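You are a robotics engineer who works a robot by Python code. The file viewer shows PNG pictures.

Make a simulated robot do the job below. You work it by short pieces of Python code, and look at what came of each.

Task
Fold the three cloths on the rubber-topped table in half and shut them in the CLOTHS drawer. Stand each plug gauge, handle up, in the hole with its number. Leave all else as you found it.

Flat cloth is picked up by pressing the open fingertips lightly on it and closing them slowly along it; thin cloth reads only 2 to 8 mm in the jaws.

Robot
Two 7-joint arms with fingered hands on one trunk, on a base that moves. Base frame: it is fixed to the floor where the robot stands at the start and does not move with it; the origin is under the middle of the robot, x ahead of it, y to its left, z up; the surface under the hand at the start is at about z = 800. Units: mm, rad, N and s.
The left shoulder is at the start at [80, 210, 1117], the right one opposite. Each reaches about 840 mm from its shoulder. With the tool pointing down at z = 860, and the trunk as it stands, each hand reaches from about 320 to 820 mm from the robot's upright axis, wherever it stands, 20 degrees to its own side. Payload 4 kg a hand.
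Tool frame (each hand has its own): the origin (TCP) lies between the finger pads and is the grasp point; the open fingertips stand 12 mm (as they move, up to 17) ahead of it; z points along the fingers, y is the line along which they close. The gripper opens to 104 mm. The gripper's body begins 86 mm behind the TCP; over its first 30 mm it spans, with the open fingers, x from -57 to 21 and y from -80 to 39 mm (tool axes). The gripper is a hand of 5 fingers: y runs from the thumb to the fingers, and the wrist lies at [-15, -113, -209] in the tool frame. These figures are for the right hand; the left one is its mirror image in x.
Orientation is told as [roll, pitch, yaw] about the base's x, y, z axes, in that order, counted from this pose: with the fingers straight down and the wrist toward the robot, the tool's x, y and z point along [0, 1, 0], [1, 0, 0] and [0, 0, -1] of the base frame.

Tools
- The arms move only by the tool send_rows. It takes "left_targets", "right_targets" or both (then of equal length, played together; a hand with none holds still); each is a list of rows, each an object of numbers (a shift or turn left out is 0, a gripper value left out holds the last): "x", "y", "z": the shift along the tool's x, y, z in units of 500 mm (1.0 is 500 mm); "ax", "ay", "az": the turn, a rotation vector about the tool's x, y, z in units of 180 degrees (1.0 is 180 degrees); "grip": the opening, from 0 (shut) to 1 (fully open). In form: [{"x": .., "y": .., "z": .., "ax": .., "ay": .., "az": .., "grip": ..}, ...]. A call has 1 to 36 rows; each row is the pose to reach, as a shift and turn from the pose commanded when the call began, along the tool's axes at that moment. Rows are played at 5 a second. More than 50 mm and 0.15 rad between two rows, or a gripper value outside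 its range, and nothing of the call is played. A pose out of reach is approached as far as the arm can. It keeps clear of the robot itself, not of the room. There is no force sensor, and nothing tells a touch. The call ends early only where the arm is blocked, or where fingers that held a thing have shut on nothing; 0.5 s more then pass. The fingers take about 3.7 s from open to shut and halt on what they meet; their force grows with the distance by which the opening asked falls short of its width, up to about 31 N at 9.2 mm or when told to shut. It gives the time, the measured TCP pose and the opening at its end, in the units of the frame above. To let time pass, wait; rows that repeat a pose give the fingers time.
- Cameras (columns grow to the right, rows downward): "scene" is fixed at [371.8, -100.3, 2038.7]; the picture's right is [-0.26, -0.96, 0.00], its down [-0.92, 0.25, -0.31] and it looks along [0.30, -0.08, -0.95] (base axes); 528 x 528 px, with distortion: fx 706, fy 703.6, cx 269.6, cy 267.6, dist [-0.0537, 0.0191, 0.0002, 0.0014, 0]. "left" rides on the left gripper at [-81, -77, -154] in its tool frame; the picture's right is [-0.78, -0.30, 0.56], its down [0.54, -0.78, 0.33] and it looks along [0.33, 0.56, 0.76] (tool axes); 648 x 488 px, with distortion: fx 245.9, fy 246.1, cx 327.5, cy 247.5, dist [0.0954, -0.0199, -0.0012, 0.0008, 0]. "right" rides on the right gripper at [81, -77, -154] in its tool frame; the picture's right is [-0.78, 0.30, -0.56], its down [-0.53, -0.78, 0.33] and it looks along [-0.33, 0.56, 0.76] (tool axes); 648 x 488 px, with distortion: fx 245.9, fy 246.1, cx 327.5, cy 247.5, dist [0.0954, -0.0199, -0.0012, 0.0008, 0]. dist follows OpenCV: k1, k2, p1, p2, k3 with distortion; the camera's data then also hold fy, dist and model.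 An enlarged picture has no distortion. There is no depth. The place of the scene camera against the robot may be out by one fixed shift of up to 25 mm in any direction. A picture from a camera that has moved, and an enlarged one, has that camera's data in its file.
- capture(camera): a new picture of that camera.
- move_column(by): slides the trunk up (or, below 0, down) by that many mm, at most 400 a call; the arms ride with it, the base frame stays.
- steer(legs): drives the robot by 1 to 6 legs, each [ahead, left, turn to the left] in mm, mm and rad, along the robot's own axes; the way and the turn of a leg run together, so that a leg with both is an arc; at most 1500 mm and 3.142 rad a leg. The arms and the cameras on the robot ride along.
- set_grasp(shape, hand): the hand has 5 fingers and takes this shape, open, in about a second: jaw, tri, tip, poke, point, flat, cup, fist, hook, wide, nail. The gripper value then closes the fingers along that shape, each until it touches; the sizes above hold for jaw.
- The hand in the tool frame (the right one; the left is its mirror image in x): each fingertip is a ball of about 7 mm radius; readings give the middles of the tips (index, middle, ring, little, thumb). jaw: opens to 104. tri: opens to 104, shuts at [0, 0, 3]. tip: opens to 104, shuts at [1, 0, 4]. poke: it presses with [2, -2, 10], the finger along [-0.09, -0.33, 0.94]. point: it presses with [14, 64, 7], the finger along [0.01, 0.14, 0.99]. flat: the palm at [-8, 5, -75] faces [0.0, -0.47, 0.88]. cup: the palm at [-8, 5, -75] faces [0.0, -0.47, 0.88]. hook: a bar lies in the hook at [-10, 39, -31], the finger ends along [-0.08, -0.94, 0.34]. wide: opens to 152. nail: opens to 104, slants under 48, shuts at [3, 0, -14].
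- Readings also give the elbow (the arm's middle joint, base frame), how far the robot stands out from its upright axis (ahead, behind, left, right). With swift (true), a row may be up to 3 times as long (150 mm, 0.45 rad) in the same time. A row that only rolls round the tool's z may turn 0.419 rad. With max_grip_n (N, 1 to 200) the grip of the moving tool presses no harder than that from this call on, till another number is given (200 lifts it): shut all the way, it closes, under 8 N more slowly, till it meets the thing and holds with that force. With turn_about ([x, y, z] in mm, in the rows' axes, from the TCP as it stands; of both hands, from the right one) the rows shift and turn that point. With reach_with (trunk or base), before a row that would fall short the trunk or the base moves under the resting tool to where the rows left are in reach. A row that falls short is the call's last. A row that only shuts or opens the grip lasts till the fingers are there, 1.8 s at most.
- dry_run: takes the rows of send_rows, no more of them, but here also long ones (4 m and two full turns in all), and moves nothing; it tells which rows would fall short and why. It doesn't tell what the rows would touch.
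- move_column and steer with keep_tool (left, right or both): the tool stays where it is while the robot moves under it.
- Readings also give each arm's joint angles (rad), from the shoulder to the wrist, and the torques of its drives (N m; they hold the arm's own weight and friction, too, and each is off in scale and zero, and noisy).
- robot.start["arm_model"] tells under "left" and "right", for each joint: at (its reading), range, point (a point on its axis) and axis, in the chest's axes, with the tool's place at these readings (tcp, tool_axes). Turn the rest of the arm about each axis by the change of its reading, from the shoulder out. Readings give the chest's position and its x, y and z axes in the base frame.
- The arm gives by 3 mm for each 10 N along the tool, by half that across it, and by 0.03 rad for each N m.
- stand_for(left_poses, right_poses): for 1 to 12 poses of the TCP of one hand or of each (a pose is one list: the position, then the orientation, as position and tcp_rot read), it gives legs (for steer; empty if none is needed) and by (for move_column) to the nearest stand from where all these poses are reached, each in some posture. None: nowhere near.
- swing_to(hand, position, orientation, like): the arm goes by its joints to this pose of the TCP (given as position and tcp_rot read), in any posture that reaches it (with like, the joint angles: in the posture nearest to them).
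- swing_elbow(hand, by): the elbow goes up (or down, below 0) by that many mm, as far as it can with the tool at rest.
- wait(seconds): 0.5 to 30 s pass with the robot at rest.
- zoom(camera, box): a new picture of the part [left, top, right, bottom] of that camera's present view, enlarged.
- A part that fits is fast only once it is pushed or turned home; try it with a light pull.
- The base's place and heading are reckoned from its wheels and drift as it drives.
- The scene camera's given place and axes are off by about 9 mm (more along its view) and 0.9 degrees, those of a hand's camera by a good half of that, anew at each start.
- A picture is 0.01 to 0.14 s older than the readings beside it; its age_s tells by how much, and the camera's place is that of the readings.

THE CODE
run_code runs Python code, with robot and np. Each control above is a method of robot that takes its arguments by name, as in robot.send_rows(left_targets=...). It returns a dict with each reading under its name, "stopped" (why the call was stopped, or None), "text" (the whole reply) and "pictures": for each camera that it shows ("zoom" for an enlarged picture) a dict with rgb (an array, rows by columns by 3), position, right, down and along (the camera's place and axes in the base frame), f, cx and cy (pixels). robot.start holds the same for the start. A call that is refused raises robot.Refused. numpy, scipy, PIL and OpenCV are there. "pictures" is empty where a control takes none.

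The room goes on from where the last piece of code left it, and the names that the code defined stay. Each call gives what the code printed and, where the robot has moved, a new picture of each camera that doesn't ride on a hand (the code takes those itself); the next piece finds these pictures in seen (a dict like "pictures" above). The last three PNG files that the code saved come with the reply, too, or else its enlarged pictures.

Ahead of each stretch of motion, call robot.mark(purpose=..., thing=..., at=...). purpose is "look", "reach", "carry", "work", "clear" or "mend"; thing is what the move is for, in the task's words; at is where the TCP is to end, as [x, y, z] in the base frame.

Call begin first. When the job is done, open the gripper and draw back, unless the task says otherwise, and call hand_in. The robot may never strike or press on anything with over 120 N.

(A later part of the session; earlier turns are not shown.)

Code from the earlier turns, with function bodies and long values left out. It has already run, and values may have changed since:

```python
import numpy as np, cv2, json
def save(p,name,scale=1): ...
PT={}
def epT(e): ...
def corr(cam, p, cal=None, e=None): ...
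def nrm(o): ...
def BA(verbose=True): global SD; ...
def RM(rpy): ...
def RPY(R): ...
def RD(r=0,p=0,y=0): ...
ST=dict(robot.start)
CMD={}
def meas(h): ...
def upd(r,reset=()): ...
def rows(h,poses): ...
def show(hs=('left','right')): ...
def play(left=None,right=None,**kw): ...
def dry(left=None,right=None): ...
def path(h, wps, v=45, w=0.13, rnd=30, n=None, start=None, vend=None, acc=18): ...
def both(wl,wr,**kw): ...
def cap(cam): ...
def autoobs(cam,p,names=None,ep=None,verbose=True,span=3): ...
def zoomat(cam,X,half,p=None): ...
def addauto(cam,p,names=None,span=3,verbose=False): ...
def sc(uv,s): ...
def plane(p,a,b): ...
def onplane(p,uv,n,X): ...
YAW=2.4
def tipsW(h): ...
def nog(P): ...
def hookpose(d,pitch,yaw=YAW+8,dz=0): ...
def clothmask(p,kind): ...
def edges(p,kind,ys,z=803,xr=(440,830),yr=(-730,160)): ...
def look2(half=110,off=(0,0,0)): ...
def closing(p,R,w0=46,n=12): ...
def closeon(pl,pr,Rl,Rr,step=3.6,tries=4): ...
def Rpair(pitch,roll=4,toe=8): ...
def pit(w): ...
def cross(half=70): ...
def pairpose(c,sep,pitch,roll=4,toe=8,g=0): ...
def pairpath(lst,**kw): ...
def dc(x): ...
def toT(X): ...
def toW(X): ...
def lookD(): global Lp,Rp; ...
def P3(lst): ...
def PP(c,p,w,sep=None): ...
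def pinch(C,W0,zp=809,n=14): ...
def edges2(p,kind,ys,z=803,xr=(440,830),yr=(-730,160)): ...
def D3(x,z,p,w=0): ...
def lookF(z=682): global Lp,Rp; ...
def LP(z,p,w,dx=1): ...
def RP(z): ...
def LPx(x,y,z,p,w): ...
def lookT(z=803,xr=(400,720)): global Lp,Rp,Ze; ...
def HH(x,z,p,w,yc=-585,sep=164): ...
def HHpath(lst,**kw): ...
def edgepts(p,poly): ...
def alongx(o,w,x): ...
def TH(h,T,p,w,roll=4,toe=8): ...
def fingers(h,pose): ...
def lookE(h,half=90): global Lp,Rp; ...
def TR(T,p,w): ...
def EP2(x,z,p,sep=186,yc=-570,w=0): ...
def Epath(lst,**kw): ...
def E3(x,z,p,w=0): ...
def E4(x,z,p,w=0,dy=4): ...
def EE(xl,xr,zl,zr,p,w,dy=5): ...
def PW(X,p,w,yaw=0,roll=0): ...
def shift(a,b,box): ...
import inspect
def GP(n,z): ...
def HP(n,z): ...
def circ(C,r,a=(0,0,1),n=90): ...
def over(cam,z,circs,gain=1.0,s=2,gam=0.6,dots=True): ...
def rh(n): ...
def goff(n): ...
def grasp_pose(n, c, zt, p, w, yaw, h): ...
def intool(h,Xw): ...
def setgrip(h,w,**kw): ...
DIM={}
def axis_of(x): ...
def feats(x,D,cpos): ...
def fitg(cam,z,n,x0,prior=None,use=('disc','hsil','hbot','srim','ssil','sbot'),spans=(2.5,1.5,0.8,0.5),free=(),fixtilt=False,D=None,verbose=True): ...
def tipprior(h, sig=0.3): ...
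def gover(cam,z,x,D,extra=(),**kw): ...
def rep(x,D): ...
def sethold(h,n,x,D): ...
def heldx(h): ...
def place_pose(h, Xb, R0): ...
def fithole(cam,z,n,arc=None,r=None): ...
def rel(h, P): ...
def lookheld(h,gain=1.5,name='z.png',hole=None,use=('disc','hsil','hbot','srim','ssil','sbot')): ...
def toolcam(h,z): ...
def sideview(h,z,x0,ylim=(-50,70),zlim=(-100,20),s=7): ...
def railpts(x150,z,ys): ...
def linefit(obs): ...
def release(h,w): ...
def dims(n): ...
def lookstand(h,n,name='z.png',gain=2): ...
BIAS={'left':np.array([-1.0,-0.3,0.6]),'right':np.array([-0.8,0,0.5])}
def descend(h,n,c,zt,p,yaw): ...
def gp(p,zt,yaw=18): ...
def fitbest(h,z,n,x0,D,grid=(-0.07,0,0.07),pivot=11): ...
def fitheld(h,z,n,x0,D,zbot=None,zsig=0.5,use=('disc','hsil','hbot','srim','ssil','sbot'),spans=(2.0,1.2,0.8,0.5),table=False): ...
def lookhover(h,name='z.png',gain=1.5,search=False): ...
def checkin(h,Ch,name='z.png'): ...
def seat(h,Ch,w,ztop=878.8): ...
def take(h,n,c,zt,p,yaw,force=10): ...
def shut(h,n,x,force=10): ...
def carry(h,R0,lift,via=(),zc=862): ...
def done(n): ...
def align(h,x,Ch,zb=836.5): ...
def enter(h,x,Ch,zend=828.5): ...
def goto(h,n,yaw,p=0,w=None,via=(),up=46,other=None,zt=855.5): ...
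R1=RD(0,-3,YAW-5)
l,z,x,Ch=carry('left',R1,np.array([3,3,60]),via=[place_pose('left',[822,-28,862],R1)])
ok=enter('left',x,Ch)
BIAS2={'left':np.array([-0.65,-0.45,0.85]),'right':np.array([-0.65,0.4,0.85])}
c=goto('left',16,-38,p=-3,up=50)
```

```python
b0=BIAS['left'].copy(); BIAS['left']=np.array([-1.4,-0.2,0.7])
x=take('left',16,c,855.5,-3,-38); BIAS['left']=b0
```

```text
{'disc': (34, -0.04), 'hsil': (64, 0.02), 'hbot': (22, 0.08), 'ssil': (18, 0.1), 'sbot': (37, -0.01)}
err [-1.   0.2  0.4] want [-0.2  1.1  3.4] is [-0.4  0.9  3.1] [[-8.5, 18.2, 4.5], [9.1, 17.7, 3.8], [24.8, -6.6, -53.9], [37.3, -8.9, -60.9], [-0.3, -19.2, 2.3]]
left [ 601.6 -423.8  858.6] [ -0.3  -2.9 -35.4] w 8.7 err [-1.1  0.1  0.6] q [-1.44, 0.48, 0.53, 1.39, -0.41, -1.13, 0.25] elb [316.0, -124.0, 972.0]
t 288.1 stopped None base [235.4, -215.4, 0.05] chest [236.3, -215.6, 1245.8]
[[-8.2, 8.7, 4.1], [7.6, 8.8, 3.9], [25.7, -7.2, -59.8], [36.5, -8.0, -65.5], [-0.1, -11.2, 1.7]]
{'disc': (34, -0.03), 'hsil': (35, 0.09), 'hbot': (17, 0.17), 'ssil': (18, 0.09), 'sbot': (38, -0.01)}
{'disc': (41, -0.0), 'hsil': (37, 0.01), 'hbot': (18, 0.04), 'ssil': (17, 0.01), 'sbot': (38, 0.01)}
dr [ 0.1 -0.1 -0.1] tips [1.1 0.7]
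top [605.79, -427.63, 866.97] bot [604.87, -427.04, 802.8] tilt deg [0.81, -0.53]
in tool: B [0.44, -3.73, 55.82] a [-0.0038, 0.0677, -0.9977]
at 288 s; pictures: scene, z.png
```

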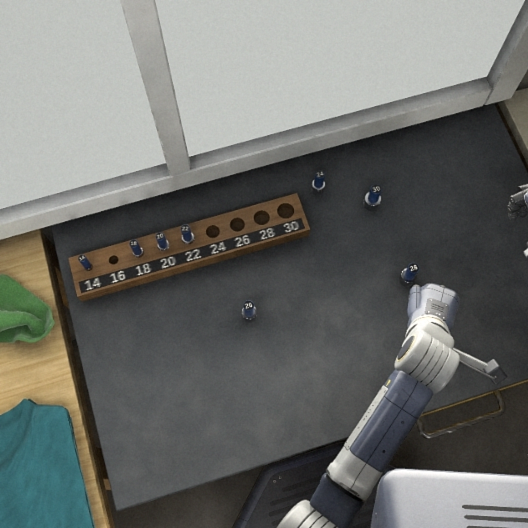

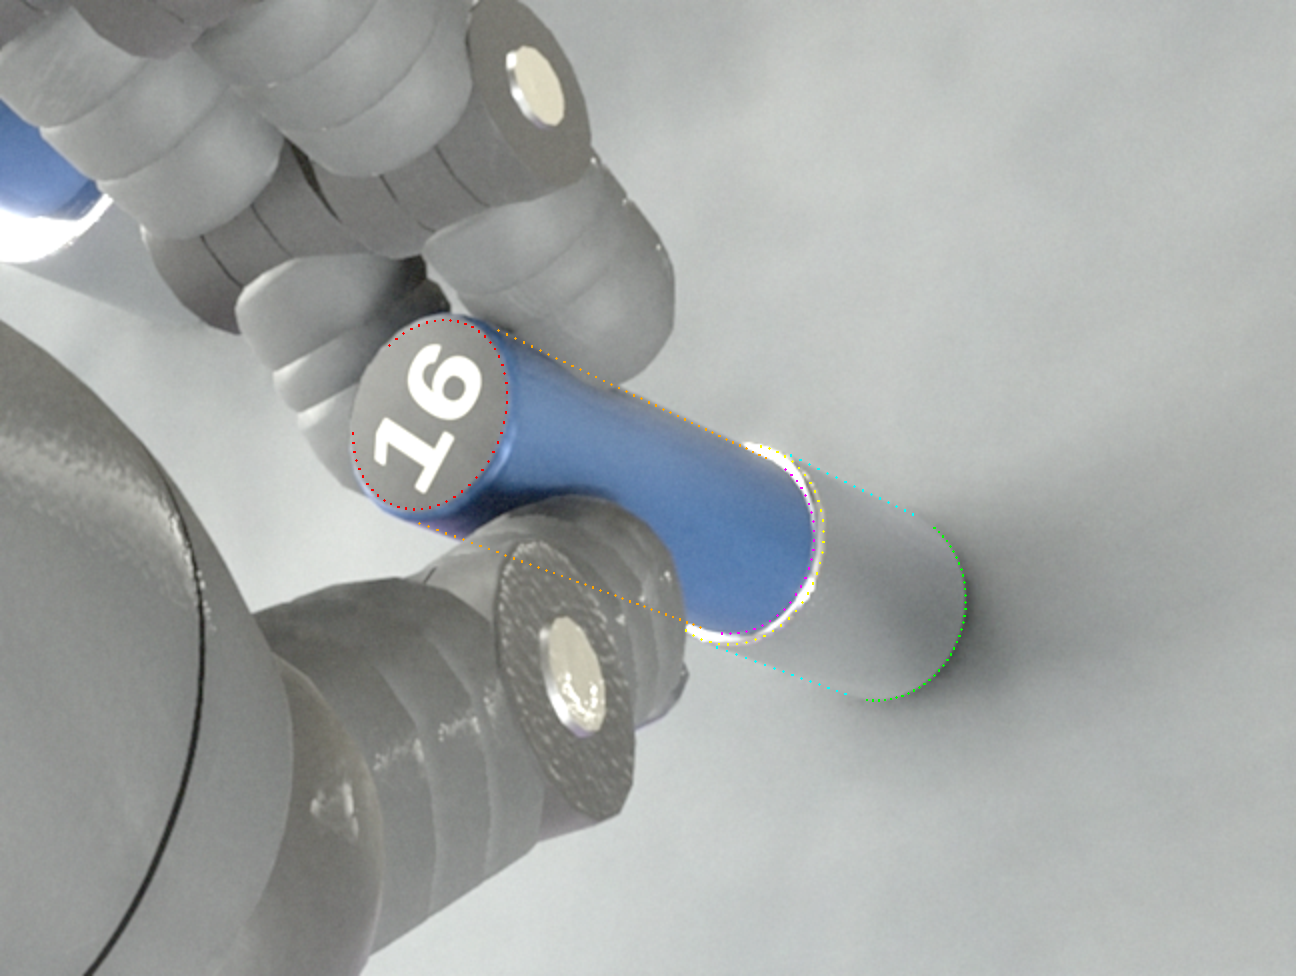

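```python
R1=RD(0,-3,YAW-3)
l,z,x,Ch=carry('left',R1,np.array([2,4,80]),via=[place_pose('left',[818,58,876],R1)],zc=868)
```

```text
21 rows; clearance (12.4, 26) every row is in reach
lef
left [853.8  81.9 895.4] [ 0.1 -4.  -0.8] w 7.8 err [-0.5 -0.1  0.4] q [-0.33, 0.75, 0.88, 1.29, -0.16, -1.18, -0.63] elb [487.0, -69.0, 1018.0]
t 292.7 stopped None base [235.4, -215.4, 0.05] chest [237.3, -214.3, 1245.9]
[[-8.4, 8.8, 3.5], [8.0, 8.8, 3.4], [24.3, -4.0, -66.4], [36.8, -4.5, -70.2], [-0.1, -11.2, 1.7]]
expected top [862.18, 75.91, 904.0] bot [862.34, 76.3, 839.82] tilt deg [-0.14, -0.35]
{'disc': (38, 0.0), 'hsil': (20, 0.07), 'hbot': (10, 0.24), 'ssil': (11, 0.09), 'sbot': (38, -0.01)}
{'disc': (38, -0.01), 'hsil': (19, -0.1), 'hbot': (23, 0.11), 'ssil': (11, 0.06), 'sbot': (38, -0.02)}
dr [-0.  -0.2 -0. ] tips [2.  1.1]
top [862.09, 76.24, 904.2] bot [861.81, 77.48, 840.03] tilt deg [0.25, -1.1]
hole 16 d [-0.3, -0.4] r 8.55 inl 54 / 54
hole - foot [ 0.1 -1.8]
at 293 s; pictures: scene, z.png
```

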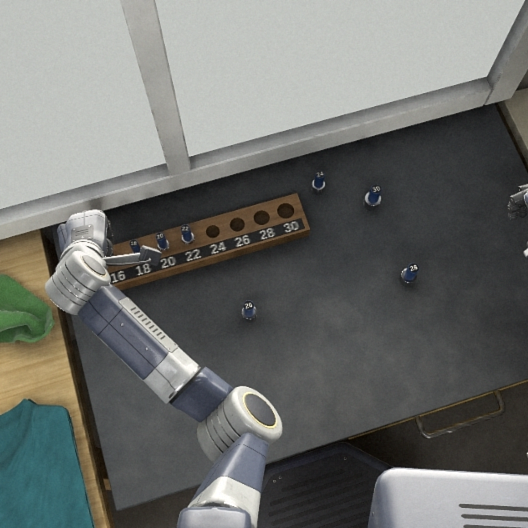

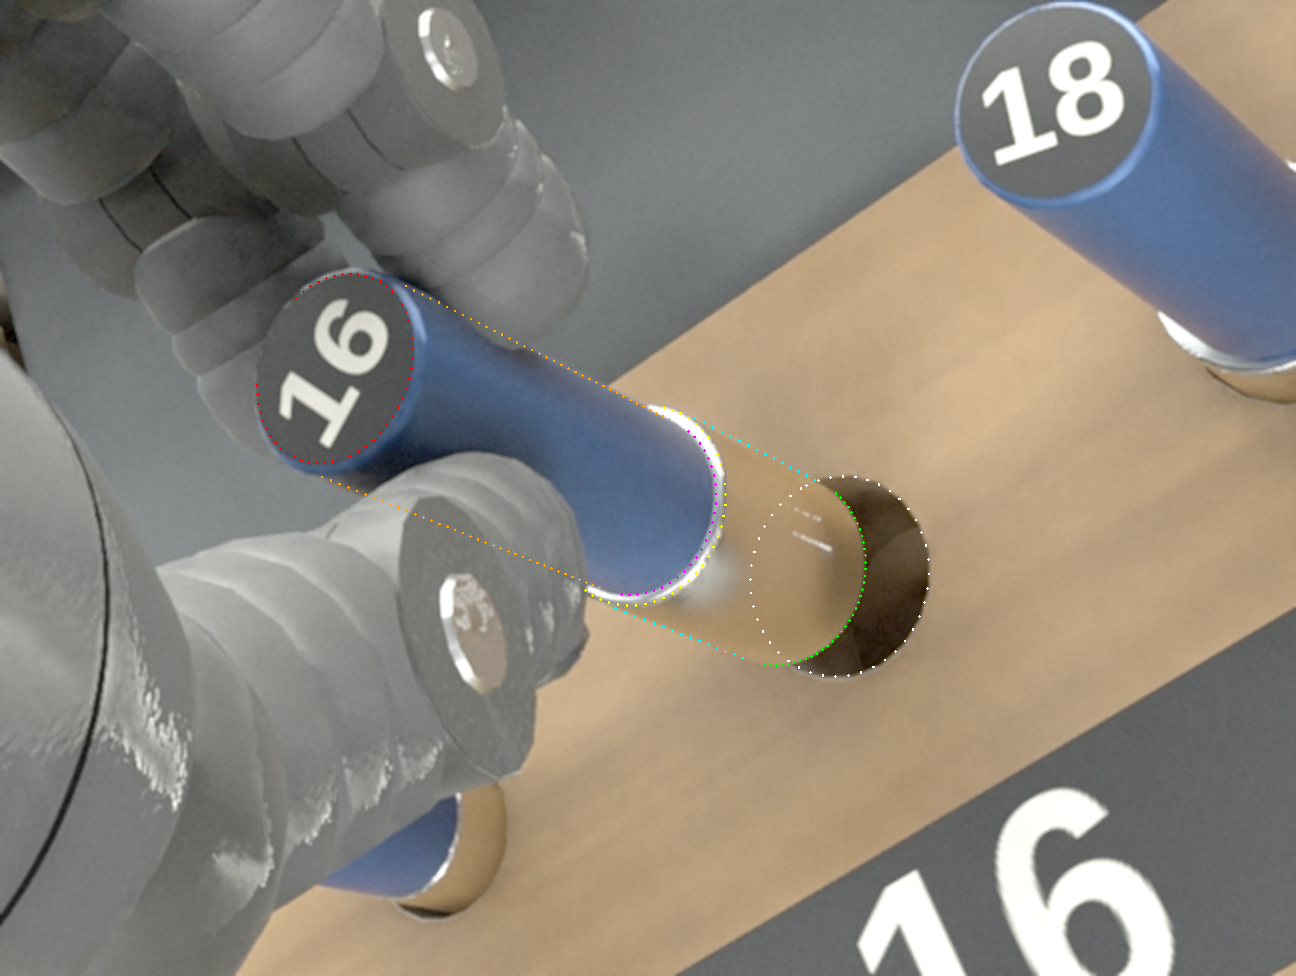

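```python
ok=enter('left',x,Ch)
if ok: print(seat('left',Ch,22)); done(16)
```

```text
in tool: B [1.6, -4.26, 55.57] a [-0.0167, 0.0748, -0.9971]
enter err [-1.3 -0.2  0.8]
expected top [861.28, 75.95, 892.69] bot [861.09, 75.71, 828.5] tilt deg [0.16, 0.21]
hole [861.93, 75.69, 832.33]
{'disc': (39, 0.01), 'hsil': (21, -0.01), 'hbot': (16, -0.05)}
moved in hand [-0.2 -0.1] [1.3 0.8]
seat err [-0.6 -0.4  1.3] top 879.3
left [854.3  81.3 870. ] [-1.2 -4.1 -0.7] w 24.1 err [-0.7 -0.3  0.8] q [-0.32, 0.72, 0.89, 1.23, -0.12, -1.13, -0.65] elb [482.0, -65.0, 1012.0]
t 296.7 stopped None base [235.4, -215.4, 0.05] chest [237.2, -214.3, 1245.9]
{'disc': (43, 0.01), 'hsil': (56, 0.05), 'hbot': (14, 0.15)}
top [861.92, 75.74, 879.09] bot [861.92, 75.74, 814.9] tilt deg [-0.0, -0.0]
True
at 297 s; pictures: scene, a.png, z.png
```

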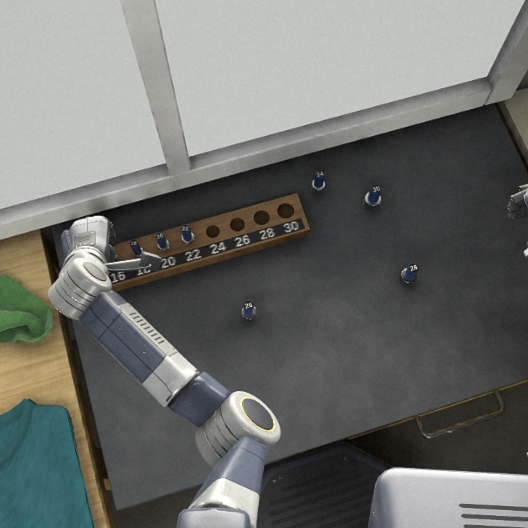

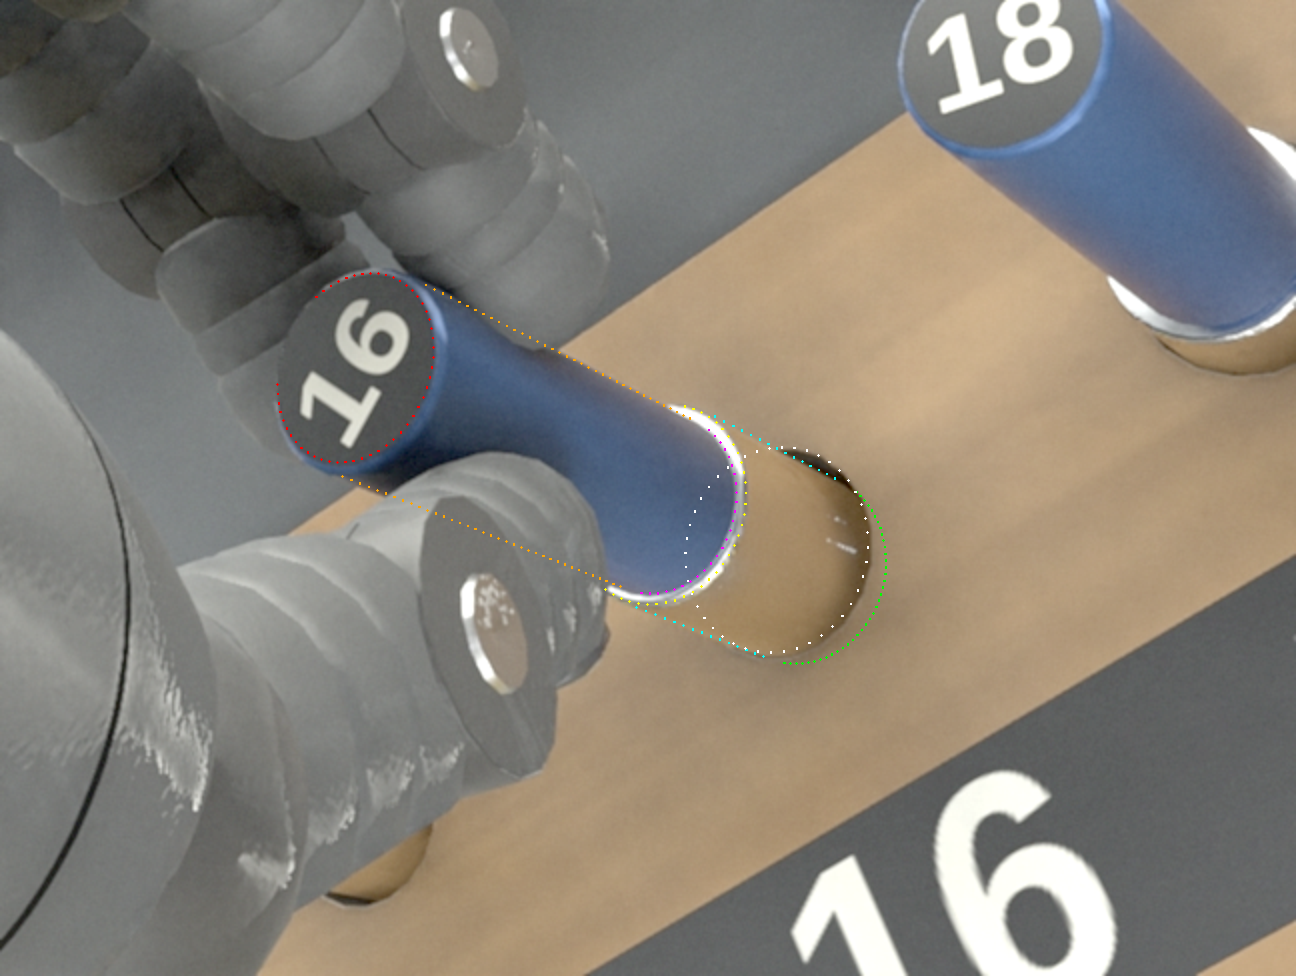

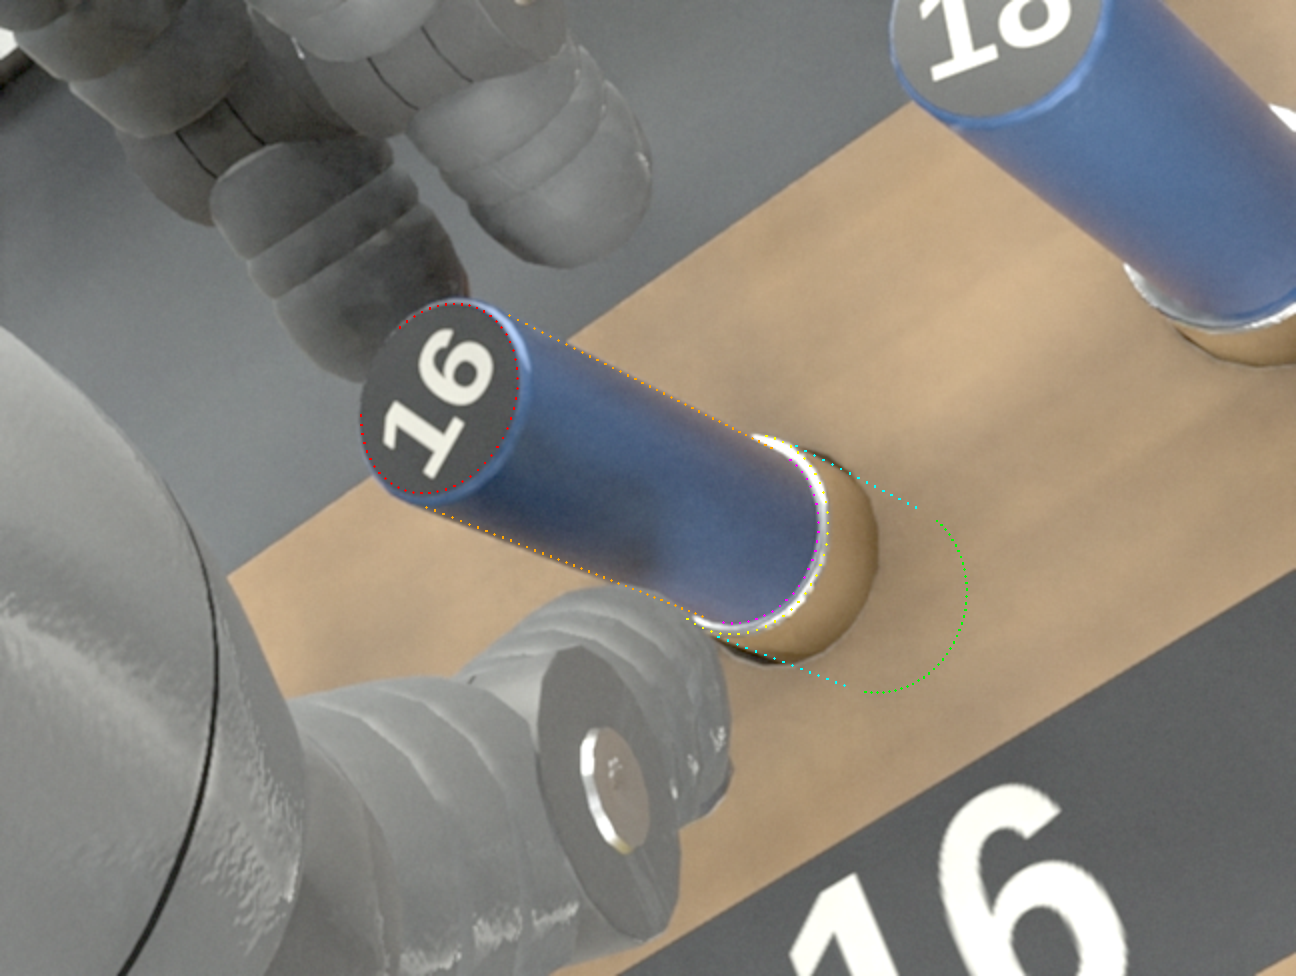

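```python
BIAS['right']=np.array([-0.9,0.3,0.6])
other=[(CMD['left'][0]+[0,0,60],None,None),PW([650,125,985],0,104,0)]
G=grasp_pose(24,PT['g24'],855.5,-5,28,8,'right')
Hv=(G[0]+[0,0,26]-BIAS['right'],G[1],28/104)
R_=path('right',[(G[0]+[-8,-8,62],G[1],28/104),Hv],v=32,acc=12,rnd=22,vend=9,n=16)
L=path('left',other,n=16,rnd=25,acc=12,v=30)
L=[(p,R,max(22/104,min(1.0,(22+(i-1)*5.8)/104))) for i,(p,R,g) in enumerate(L)]; L[-1]=L[-1][:2]+(1.0,)
for p,R,g in L[:6]: print(np.round(p),round(g*104))
t_=dry(left=L,right=R_)['text']; print(t_[:22]); assert t_.startswith('every')
robot.mark(purpose='reach',thing='plug gauge 24',at=G[0].tolist())
play(left=L,right=R_); show(); print(ST['right_fingertips'])
l,z,x,D=lookstand('right',24); DIM[24]=D; c=x[:2].copy(); save(l,'right.png',1.5)
```

```text
[855.  82. 876.] 22
[855.  82. 888.] 22
[855.  82. 906.] 28
[850.  83. 923.] 34
[836.  86. 934.] 39
[817.  90. 939.] 45
every row is in reach

left [640.3 129.5 984.8] [ 0.1 -0.1  2.3] w 99.7 err [-0.9  0.2  0.2] q [-0.33, 0.53, 1.01, 2.1, -0.03, -1.88, -0.76] elb [437.0, -56.0, 983.0]
right [ 910.4 -315.1  884.3] [-0.2 -5.1 10.2] w 29.1 err [-0.4 -1.   0.5] q [0.41, 0.89, -1.06, 1.11, 0.45, -0.95, 0.44] elb [530.0, -516.0, 1050.0]
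t 300.9 stopped None base [235.4, -215.4, 0.05] chest [237.7, -213.4, 1246.5]
[[8.2, 20.4, 3.3], [-9.4, 21.8, 4.4], [-25.0, -6.9, -55.2], [-35.9, -8.1, -61.8], [-0.4, -22.2, 2.9]]
{'disc': (47, 0.01), 'hsil': (52, -0.01), 'hbot': (6, 0.14), 'srim': (26, -0.0), 'ssil': (22, -0.03), 'sbot': (38, -0.01)}
d [-0.24, -0.25] {'rd': 7.97, 'rh': 8.56, 'Lh': 40.67, 'L': 64.91, 'rs': 12.0, 'rr': 11.88}
at 301 s; pictures: scene, z.png, right.png
```

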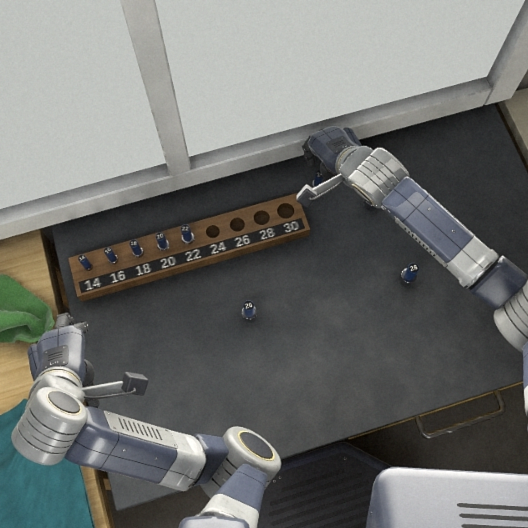

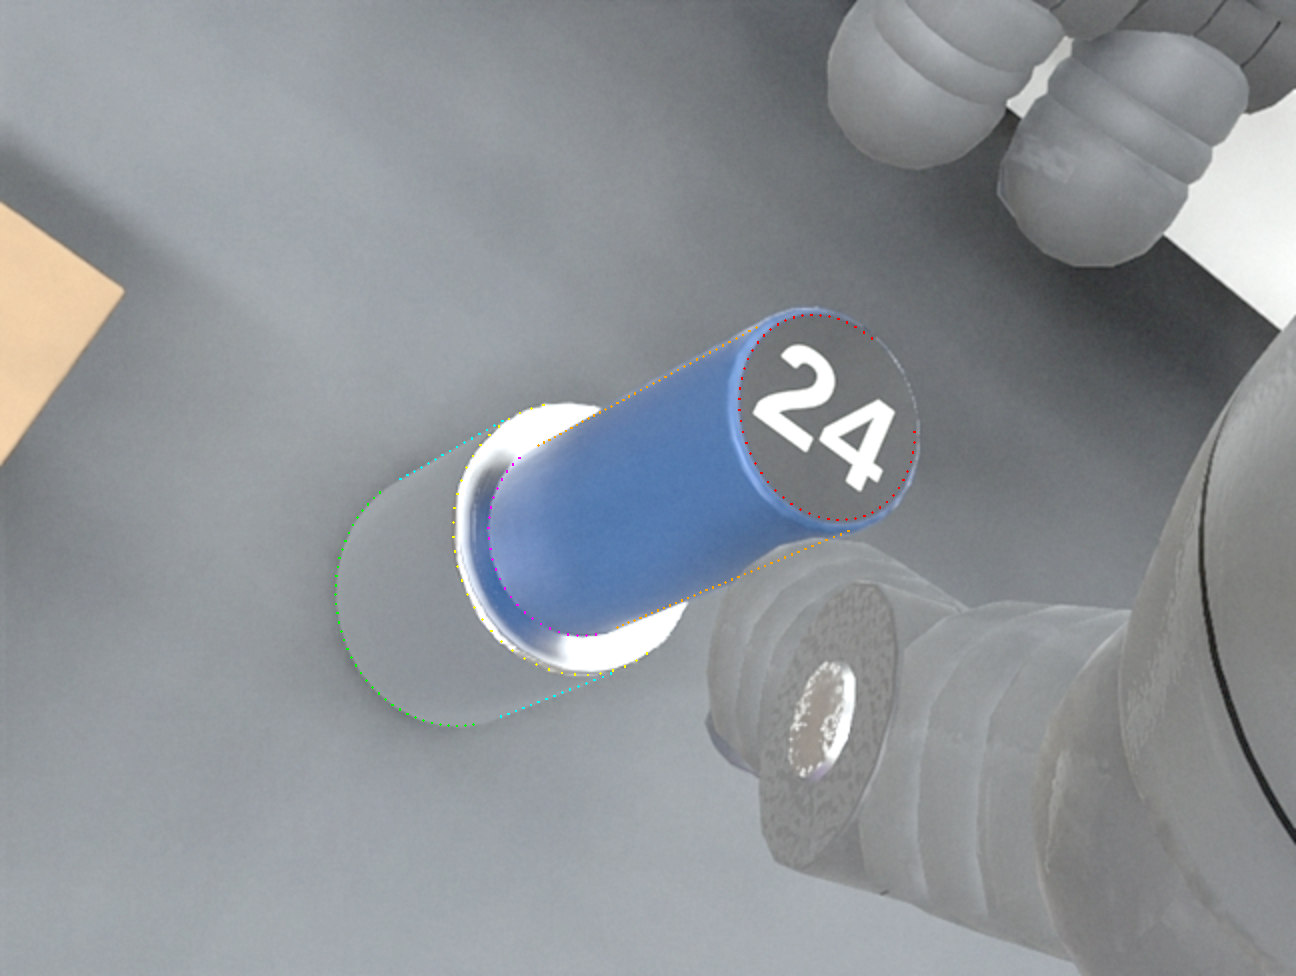

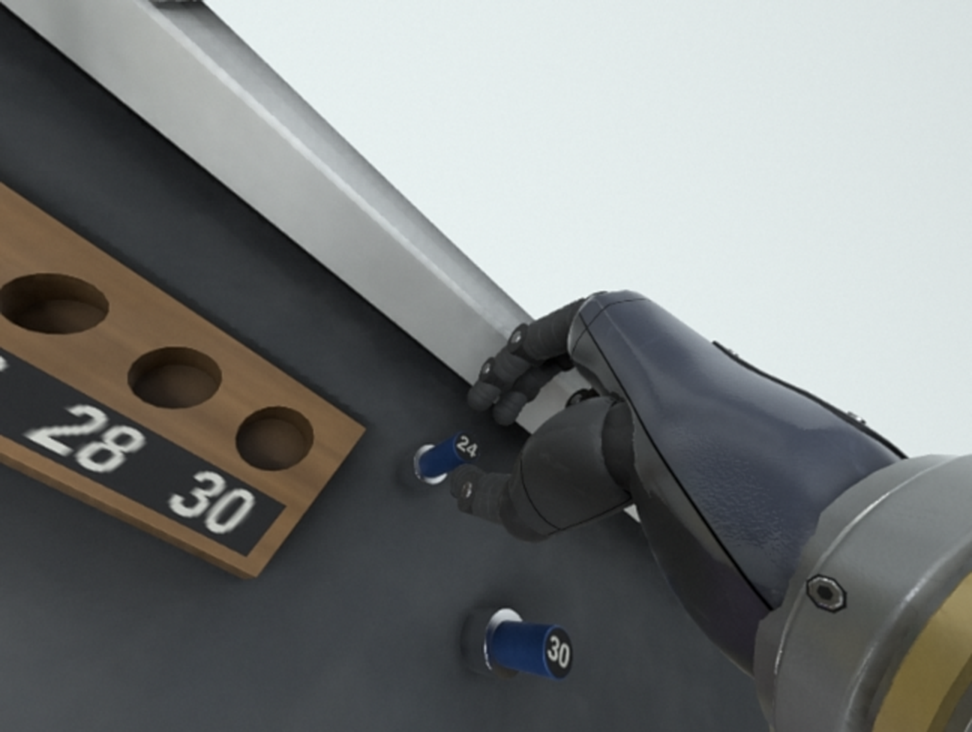

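```python
BIAS['right']=np.array([-0.6,0.0,0.6])
x=take('right',24,c,855.5,-5,8,force=12)
```

```text
{'disc': (44, 0.0), 'hsil': (64, -0.01), 'hbot': (4, 0.19), 'srim': (26, -0.03), 'ssil': (22, -0.02), 'sbot': (38, 0.02)}
err [-0.8 -0.8  0.6] want [0.2 0.9 3.4] is [1.2 1.1 3.4] [[8.2, 20.4, 3.3], [-9.4, 21.8, 4.4], [-25.0, -6.9, -55.2], [-35.9, -8.1, -61.8], [-0.4, -22.2, 2.9]]
right [ 909.2 -314.8  858.9] [-0.2 -5.1 10.3] w 10.1 err [-0.7 -0.8  0.9] q [0.41, 0.87, -1.09, 1.07, 0.44, -0.89, 0.45] elb [526.9, -514.0, 1044.0]
t 303.7 stopped None base [235.4, -215.4, 0.05] chest [237.6, -213.3, 1245.6]
[[8.6, 12.2, 3.8], [-9.4, 14.4, 3.3], [-25.5, -7.6, -60.6], [-35.8, -7.6, -65.8], [-0.1, -11.6, 2.7]]
{'disc': (26, -0.16), 'hsil': (37, -0.05), 'hbot': (6, 0.01), 'srim': (19, -0.09), 'ssil': (13, -0.15), 'sbot': (33, 0.01)}
{'disc': (42, -0.01), 'hsil': (38, -0.01), 'hbot': (5, 0.11), 'srim': (21, -0.01), 'ssil': (26, -0.0), 'sbot': (38, 0.0)}
dr [0.1 0.  0.1 0.1] tips [-4.6  0.3]
top [916.53, -320.64, 866.09] bot [915.99, -319.8, 801.18] tilt deg [0.48, -0.74]
in tool: B [1.41, -2.96, 57.87] a [-0.0168, 0.0949, -0.9953]
at 304 s; pictures: scene, z.png
```

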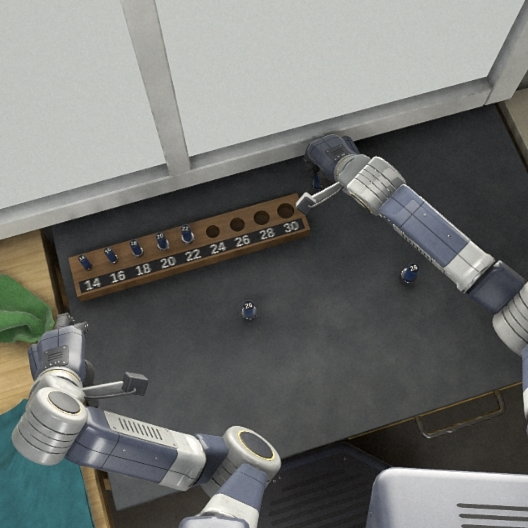

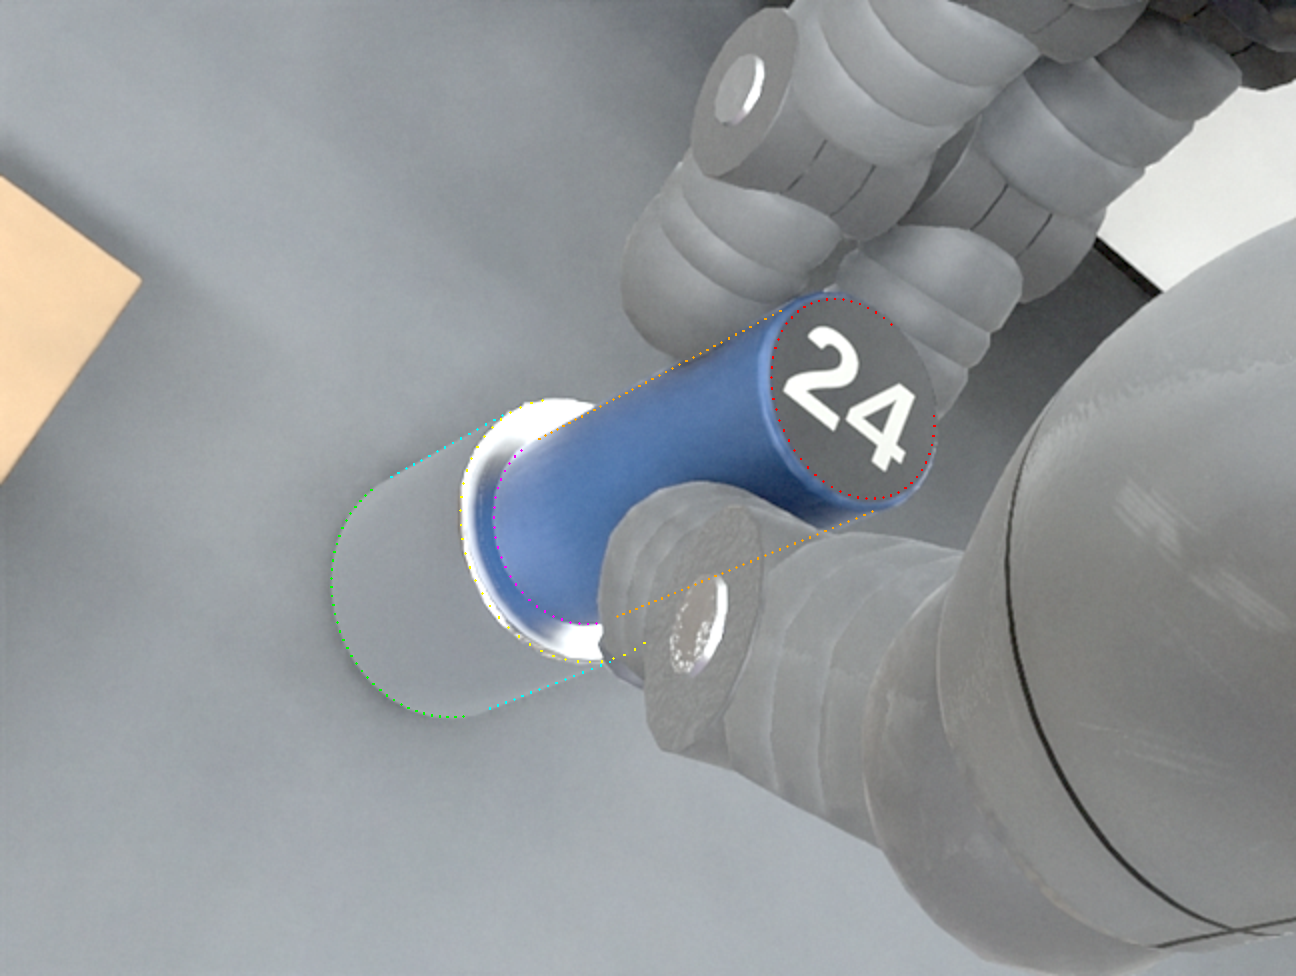

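```python
exec(inspect.getsource(fitheld).replace("tipprior(h,0.4)","tipprior(h,1.2)").replace("-0.15)/0.4]","-0.15)/0.25]"))
l=cap('right'); z=zoomat('right',GP(24,838),68,l); x=fitheld('right',z,24,x,D,table=True); rep(x,D); sethold('right',24,x,D)
BIAS['right']=np.array([-0.8,-0.4,0.6]); BIAS2['right']=np.array([-0.7,-0.3,0.8])
l,z,x,Ch=carry('right',RD(0,-5,YAW+15),np.array([-5,2,62]))
```

```text
{'disc': (44, 0.0), 'hsil': (36, -0.01), 'hbot': (5, 0.16), 'srim': (23, -0.0), 'ssil': (25, -0.0), 'sbot': (38, 0.0)}
dr [ 0. -0.  0.  0.] tips [-1.9  0.3]
top [915.92, -320.23, 866.82] bot [915.64, -319.59, 801.91] tilt deg [0.25, -0.57]
in tool: B [1.69, -3.21, 57.12] a [-0.0132, 0.0916, -0.9957]
11 rows; clearance (25.5, 22) every row is in reach
rig
right [ 862.1 -103.2  896.4] [-0.7 -5.1 17.2] w 10.4 err [-0.4 -0.6  0.1] q [-0.08, 1.0, -1.07, 0.97, 0.33, -1.03, 0.77] elb [571.0, -405.0, 1076.0]
t 306.8 stopped None base [235.4, -215.4, 0.05] chest [237.9, -212.6, 1247.1]
[[7.6, 10.5, 3.6], [-9.4, 14.4, 3.3], [-24.2, -4.6, -65.2], [-37.2, -5.7, -70.0], [0.6, -11.4, 3.6]]
expected top [870.51, -107.96, 904.4] bot [870.32, -107.91, 839.49] tilt deg [0.17, -0.05]
{'disc': (23, -0.11), 'hsil': (13, -0.2), 'hbot': (11, 0.11), 'srim': (17, -0.06), 'ssil': (8, -0.08), 'sbot': (28, -0.01)}
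{'disc': (40, -0.01), 'hsil': (24, -0.03), 'hbot': (12, 0.08), 'srim': (22, 0.01), 'ssil': (8, 0.14), 'sbot': (36, -0.03)}
dr [ 0.1 -0.1  0.1  0.1] tips [-2.3  0.2]
top [870.33, -109.2, 904.19] bot [872.12, -107.27, 839.34] tilt deg [-1.58, -1.71]
hole 24 d [-0.47, 0.07] r 12.55 inl 54 / 54
hole - foot [-2.5 -0.4]
at 307 s; pictures: scene, z.png
```

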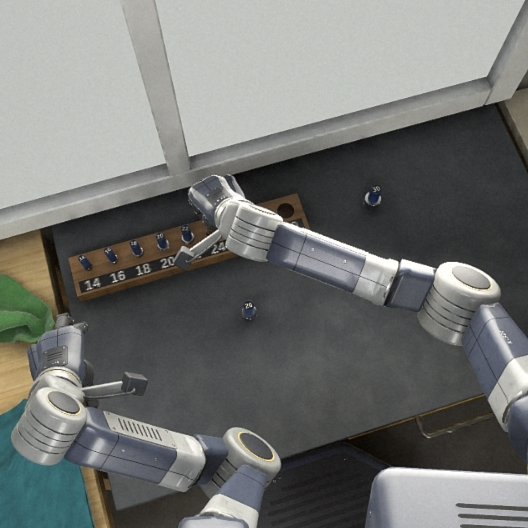

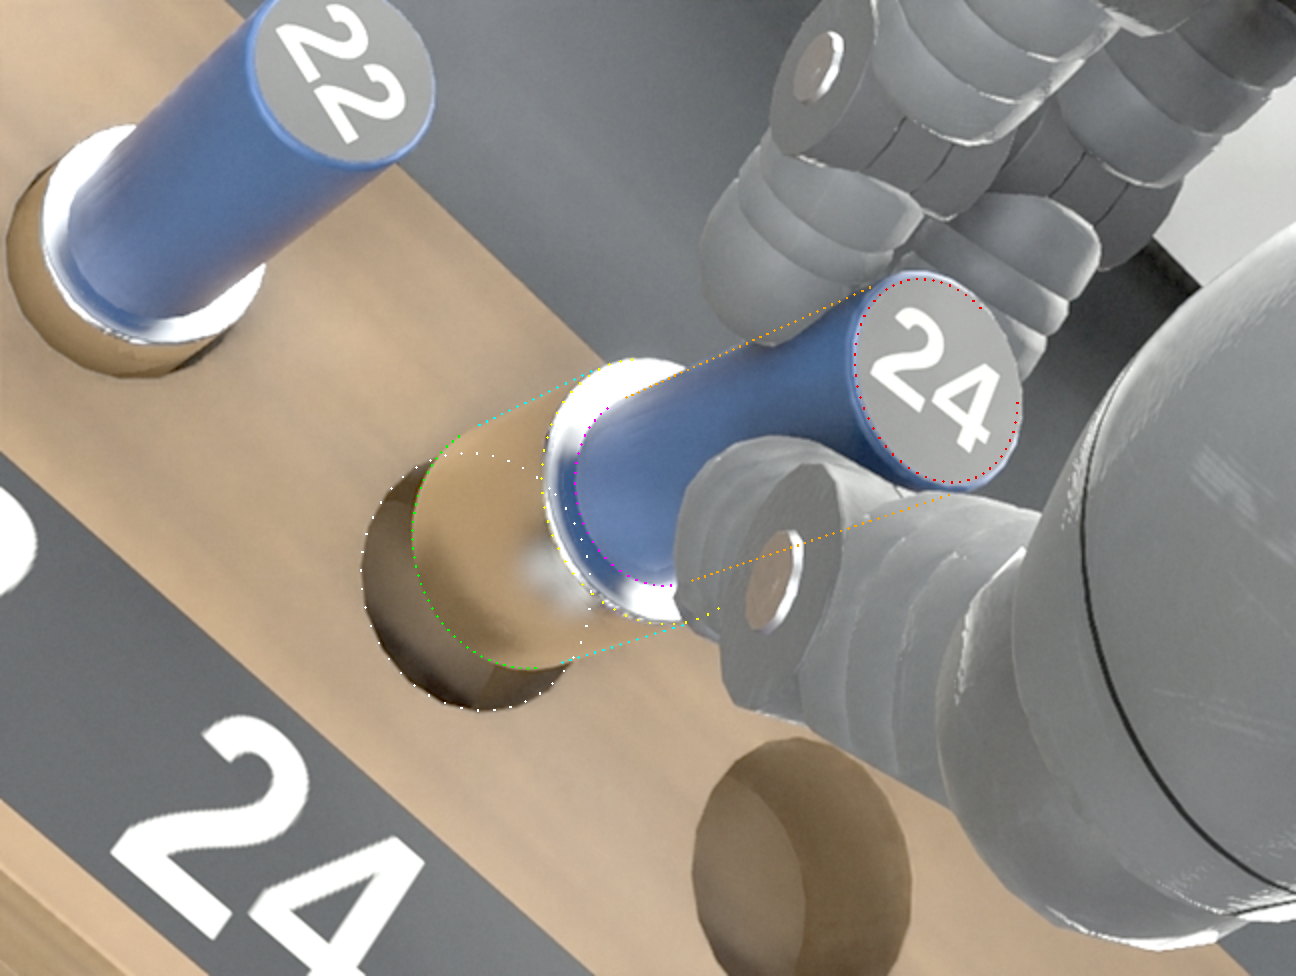

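```python
l,z,x,Ch=align('right',x,Ch)
```

```text
in tool: B [1.79, -1.32, 57.44] a [-0.0322, 0.0542, -0.998]
right [ 861.6 -102.2  893.6] [-1.9 -3.3 17.2] w 9.8 err [-0.2 -0.8  0.3] q [-0.11, 1.02, -1.06, 0.92, 0.35, -1.05, 0.75] elb [574.0, -397.0, 1081.0]
t 307.7 stopped None base [235.4, -215.4, 0.05] chest [237.9, -212.4, 1247.1]
expected top [870.02, -107.98, 901.35] bot [870.27, -107.93, 836.44] tilt deg [-0.22, -0.05]
{'disc': (39, -0.01), 'hsil': (20, -0.02), 'hbot': (13, 0.1), 'srim': (22, 0.05), 'ssil': (11, 0.06), 'sbot': (38, -0.04)}
dr [ 0.1 -0.1  0.1 -0. ] tips [-1.6  0.5]
top [870.01, -108.23, 901.19] bot [870.16, -107.66, 836.29] tilt deg [-0.13, -0.51]
hole 24 d [-0.88, -0.04] r 12.55 inl 54 / 54
hole - foot [-1.  -0.1]
at 308 s; pictures: scene, z.png
```

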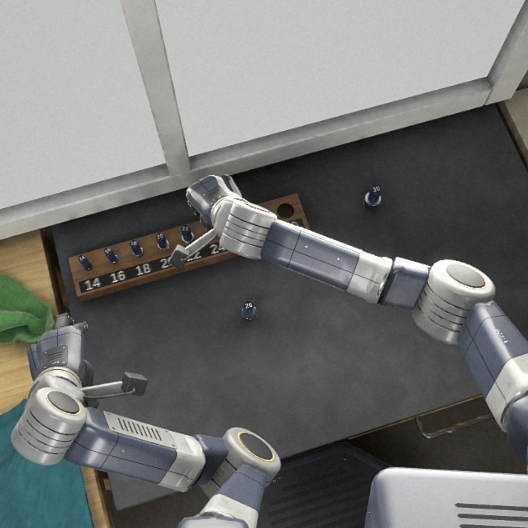

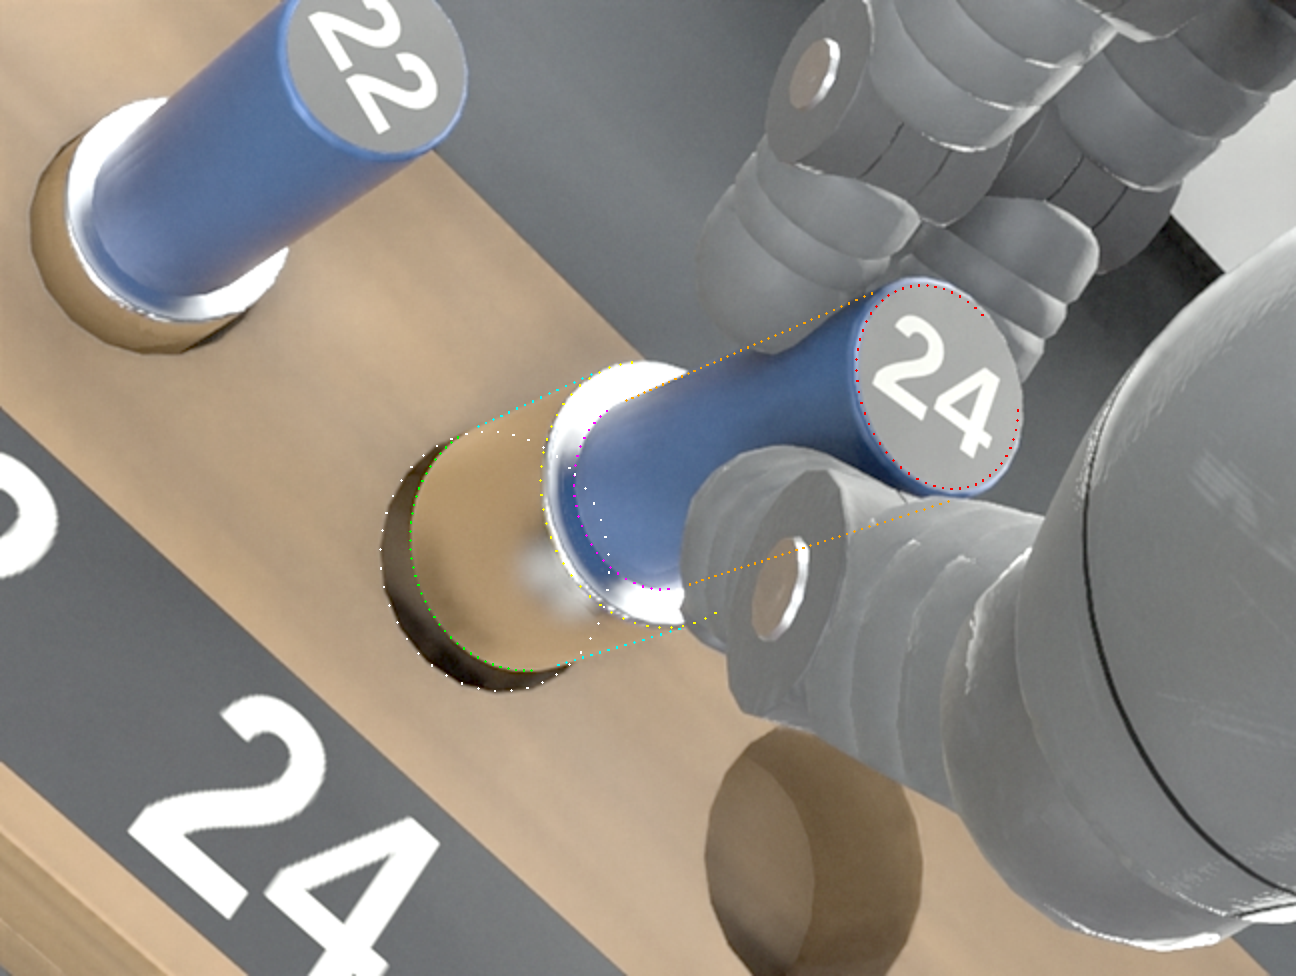

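```python
BIAS2['right']=np.array([-0.35,-0.5,0.6])
ok=enter('right',x,Ch)
if ok: print(seat('right',Ch,27)); done(24)
```

```text
in tool: B [2.08, -1.37, 57.58] a [-0.0404, 0.0534, -0.9978]
enter err [ 0.6 -1.7  0.7]
expected top [870.13, -108.95, 893.58] bot [870.01, -109.07, 828.67] tilt deg [0.11, 0.1]
hole [869.2, -107.79, 832.32]
{'disc': (39, -0.09), 'hsil': (20, 0.09), 'srim': (22, 0.02)}
moved in hand [-0.1 -0.2] [-0.5 -0.7]
seat err [-0.1 -0.8  0.7] top 878.8
right [ 860.3 -101.9  871.1] [-2.4 -2.9 17.3] w 26.0 err [-0.2 -1.2  0.6] q [-0.13, 0.99, -1.07, 0.87, 0.33, -1.0, 0.76] elb [570.0, -393.0, 1075.0]
t 311.1 stopped None base [235.4, -215.4, 0.05] chest [237.7, -212.6, 1247.1]
{'disc': (27, -0.13), 'hsil': (47, -0.0), 'hbot': (5, -0.0), 'srim': (21, 0.04)}
top [869.09, -108.0, 879.03] bot [869.09, -108.0, 814.12] tilt deg [0.0, 0.0]
True
at 311 s; pictures: scene, a.png, z.png
```

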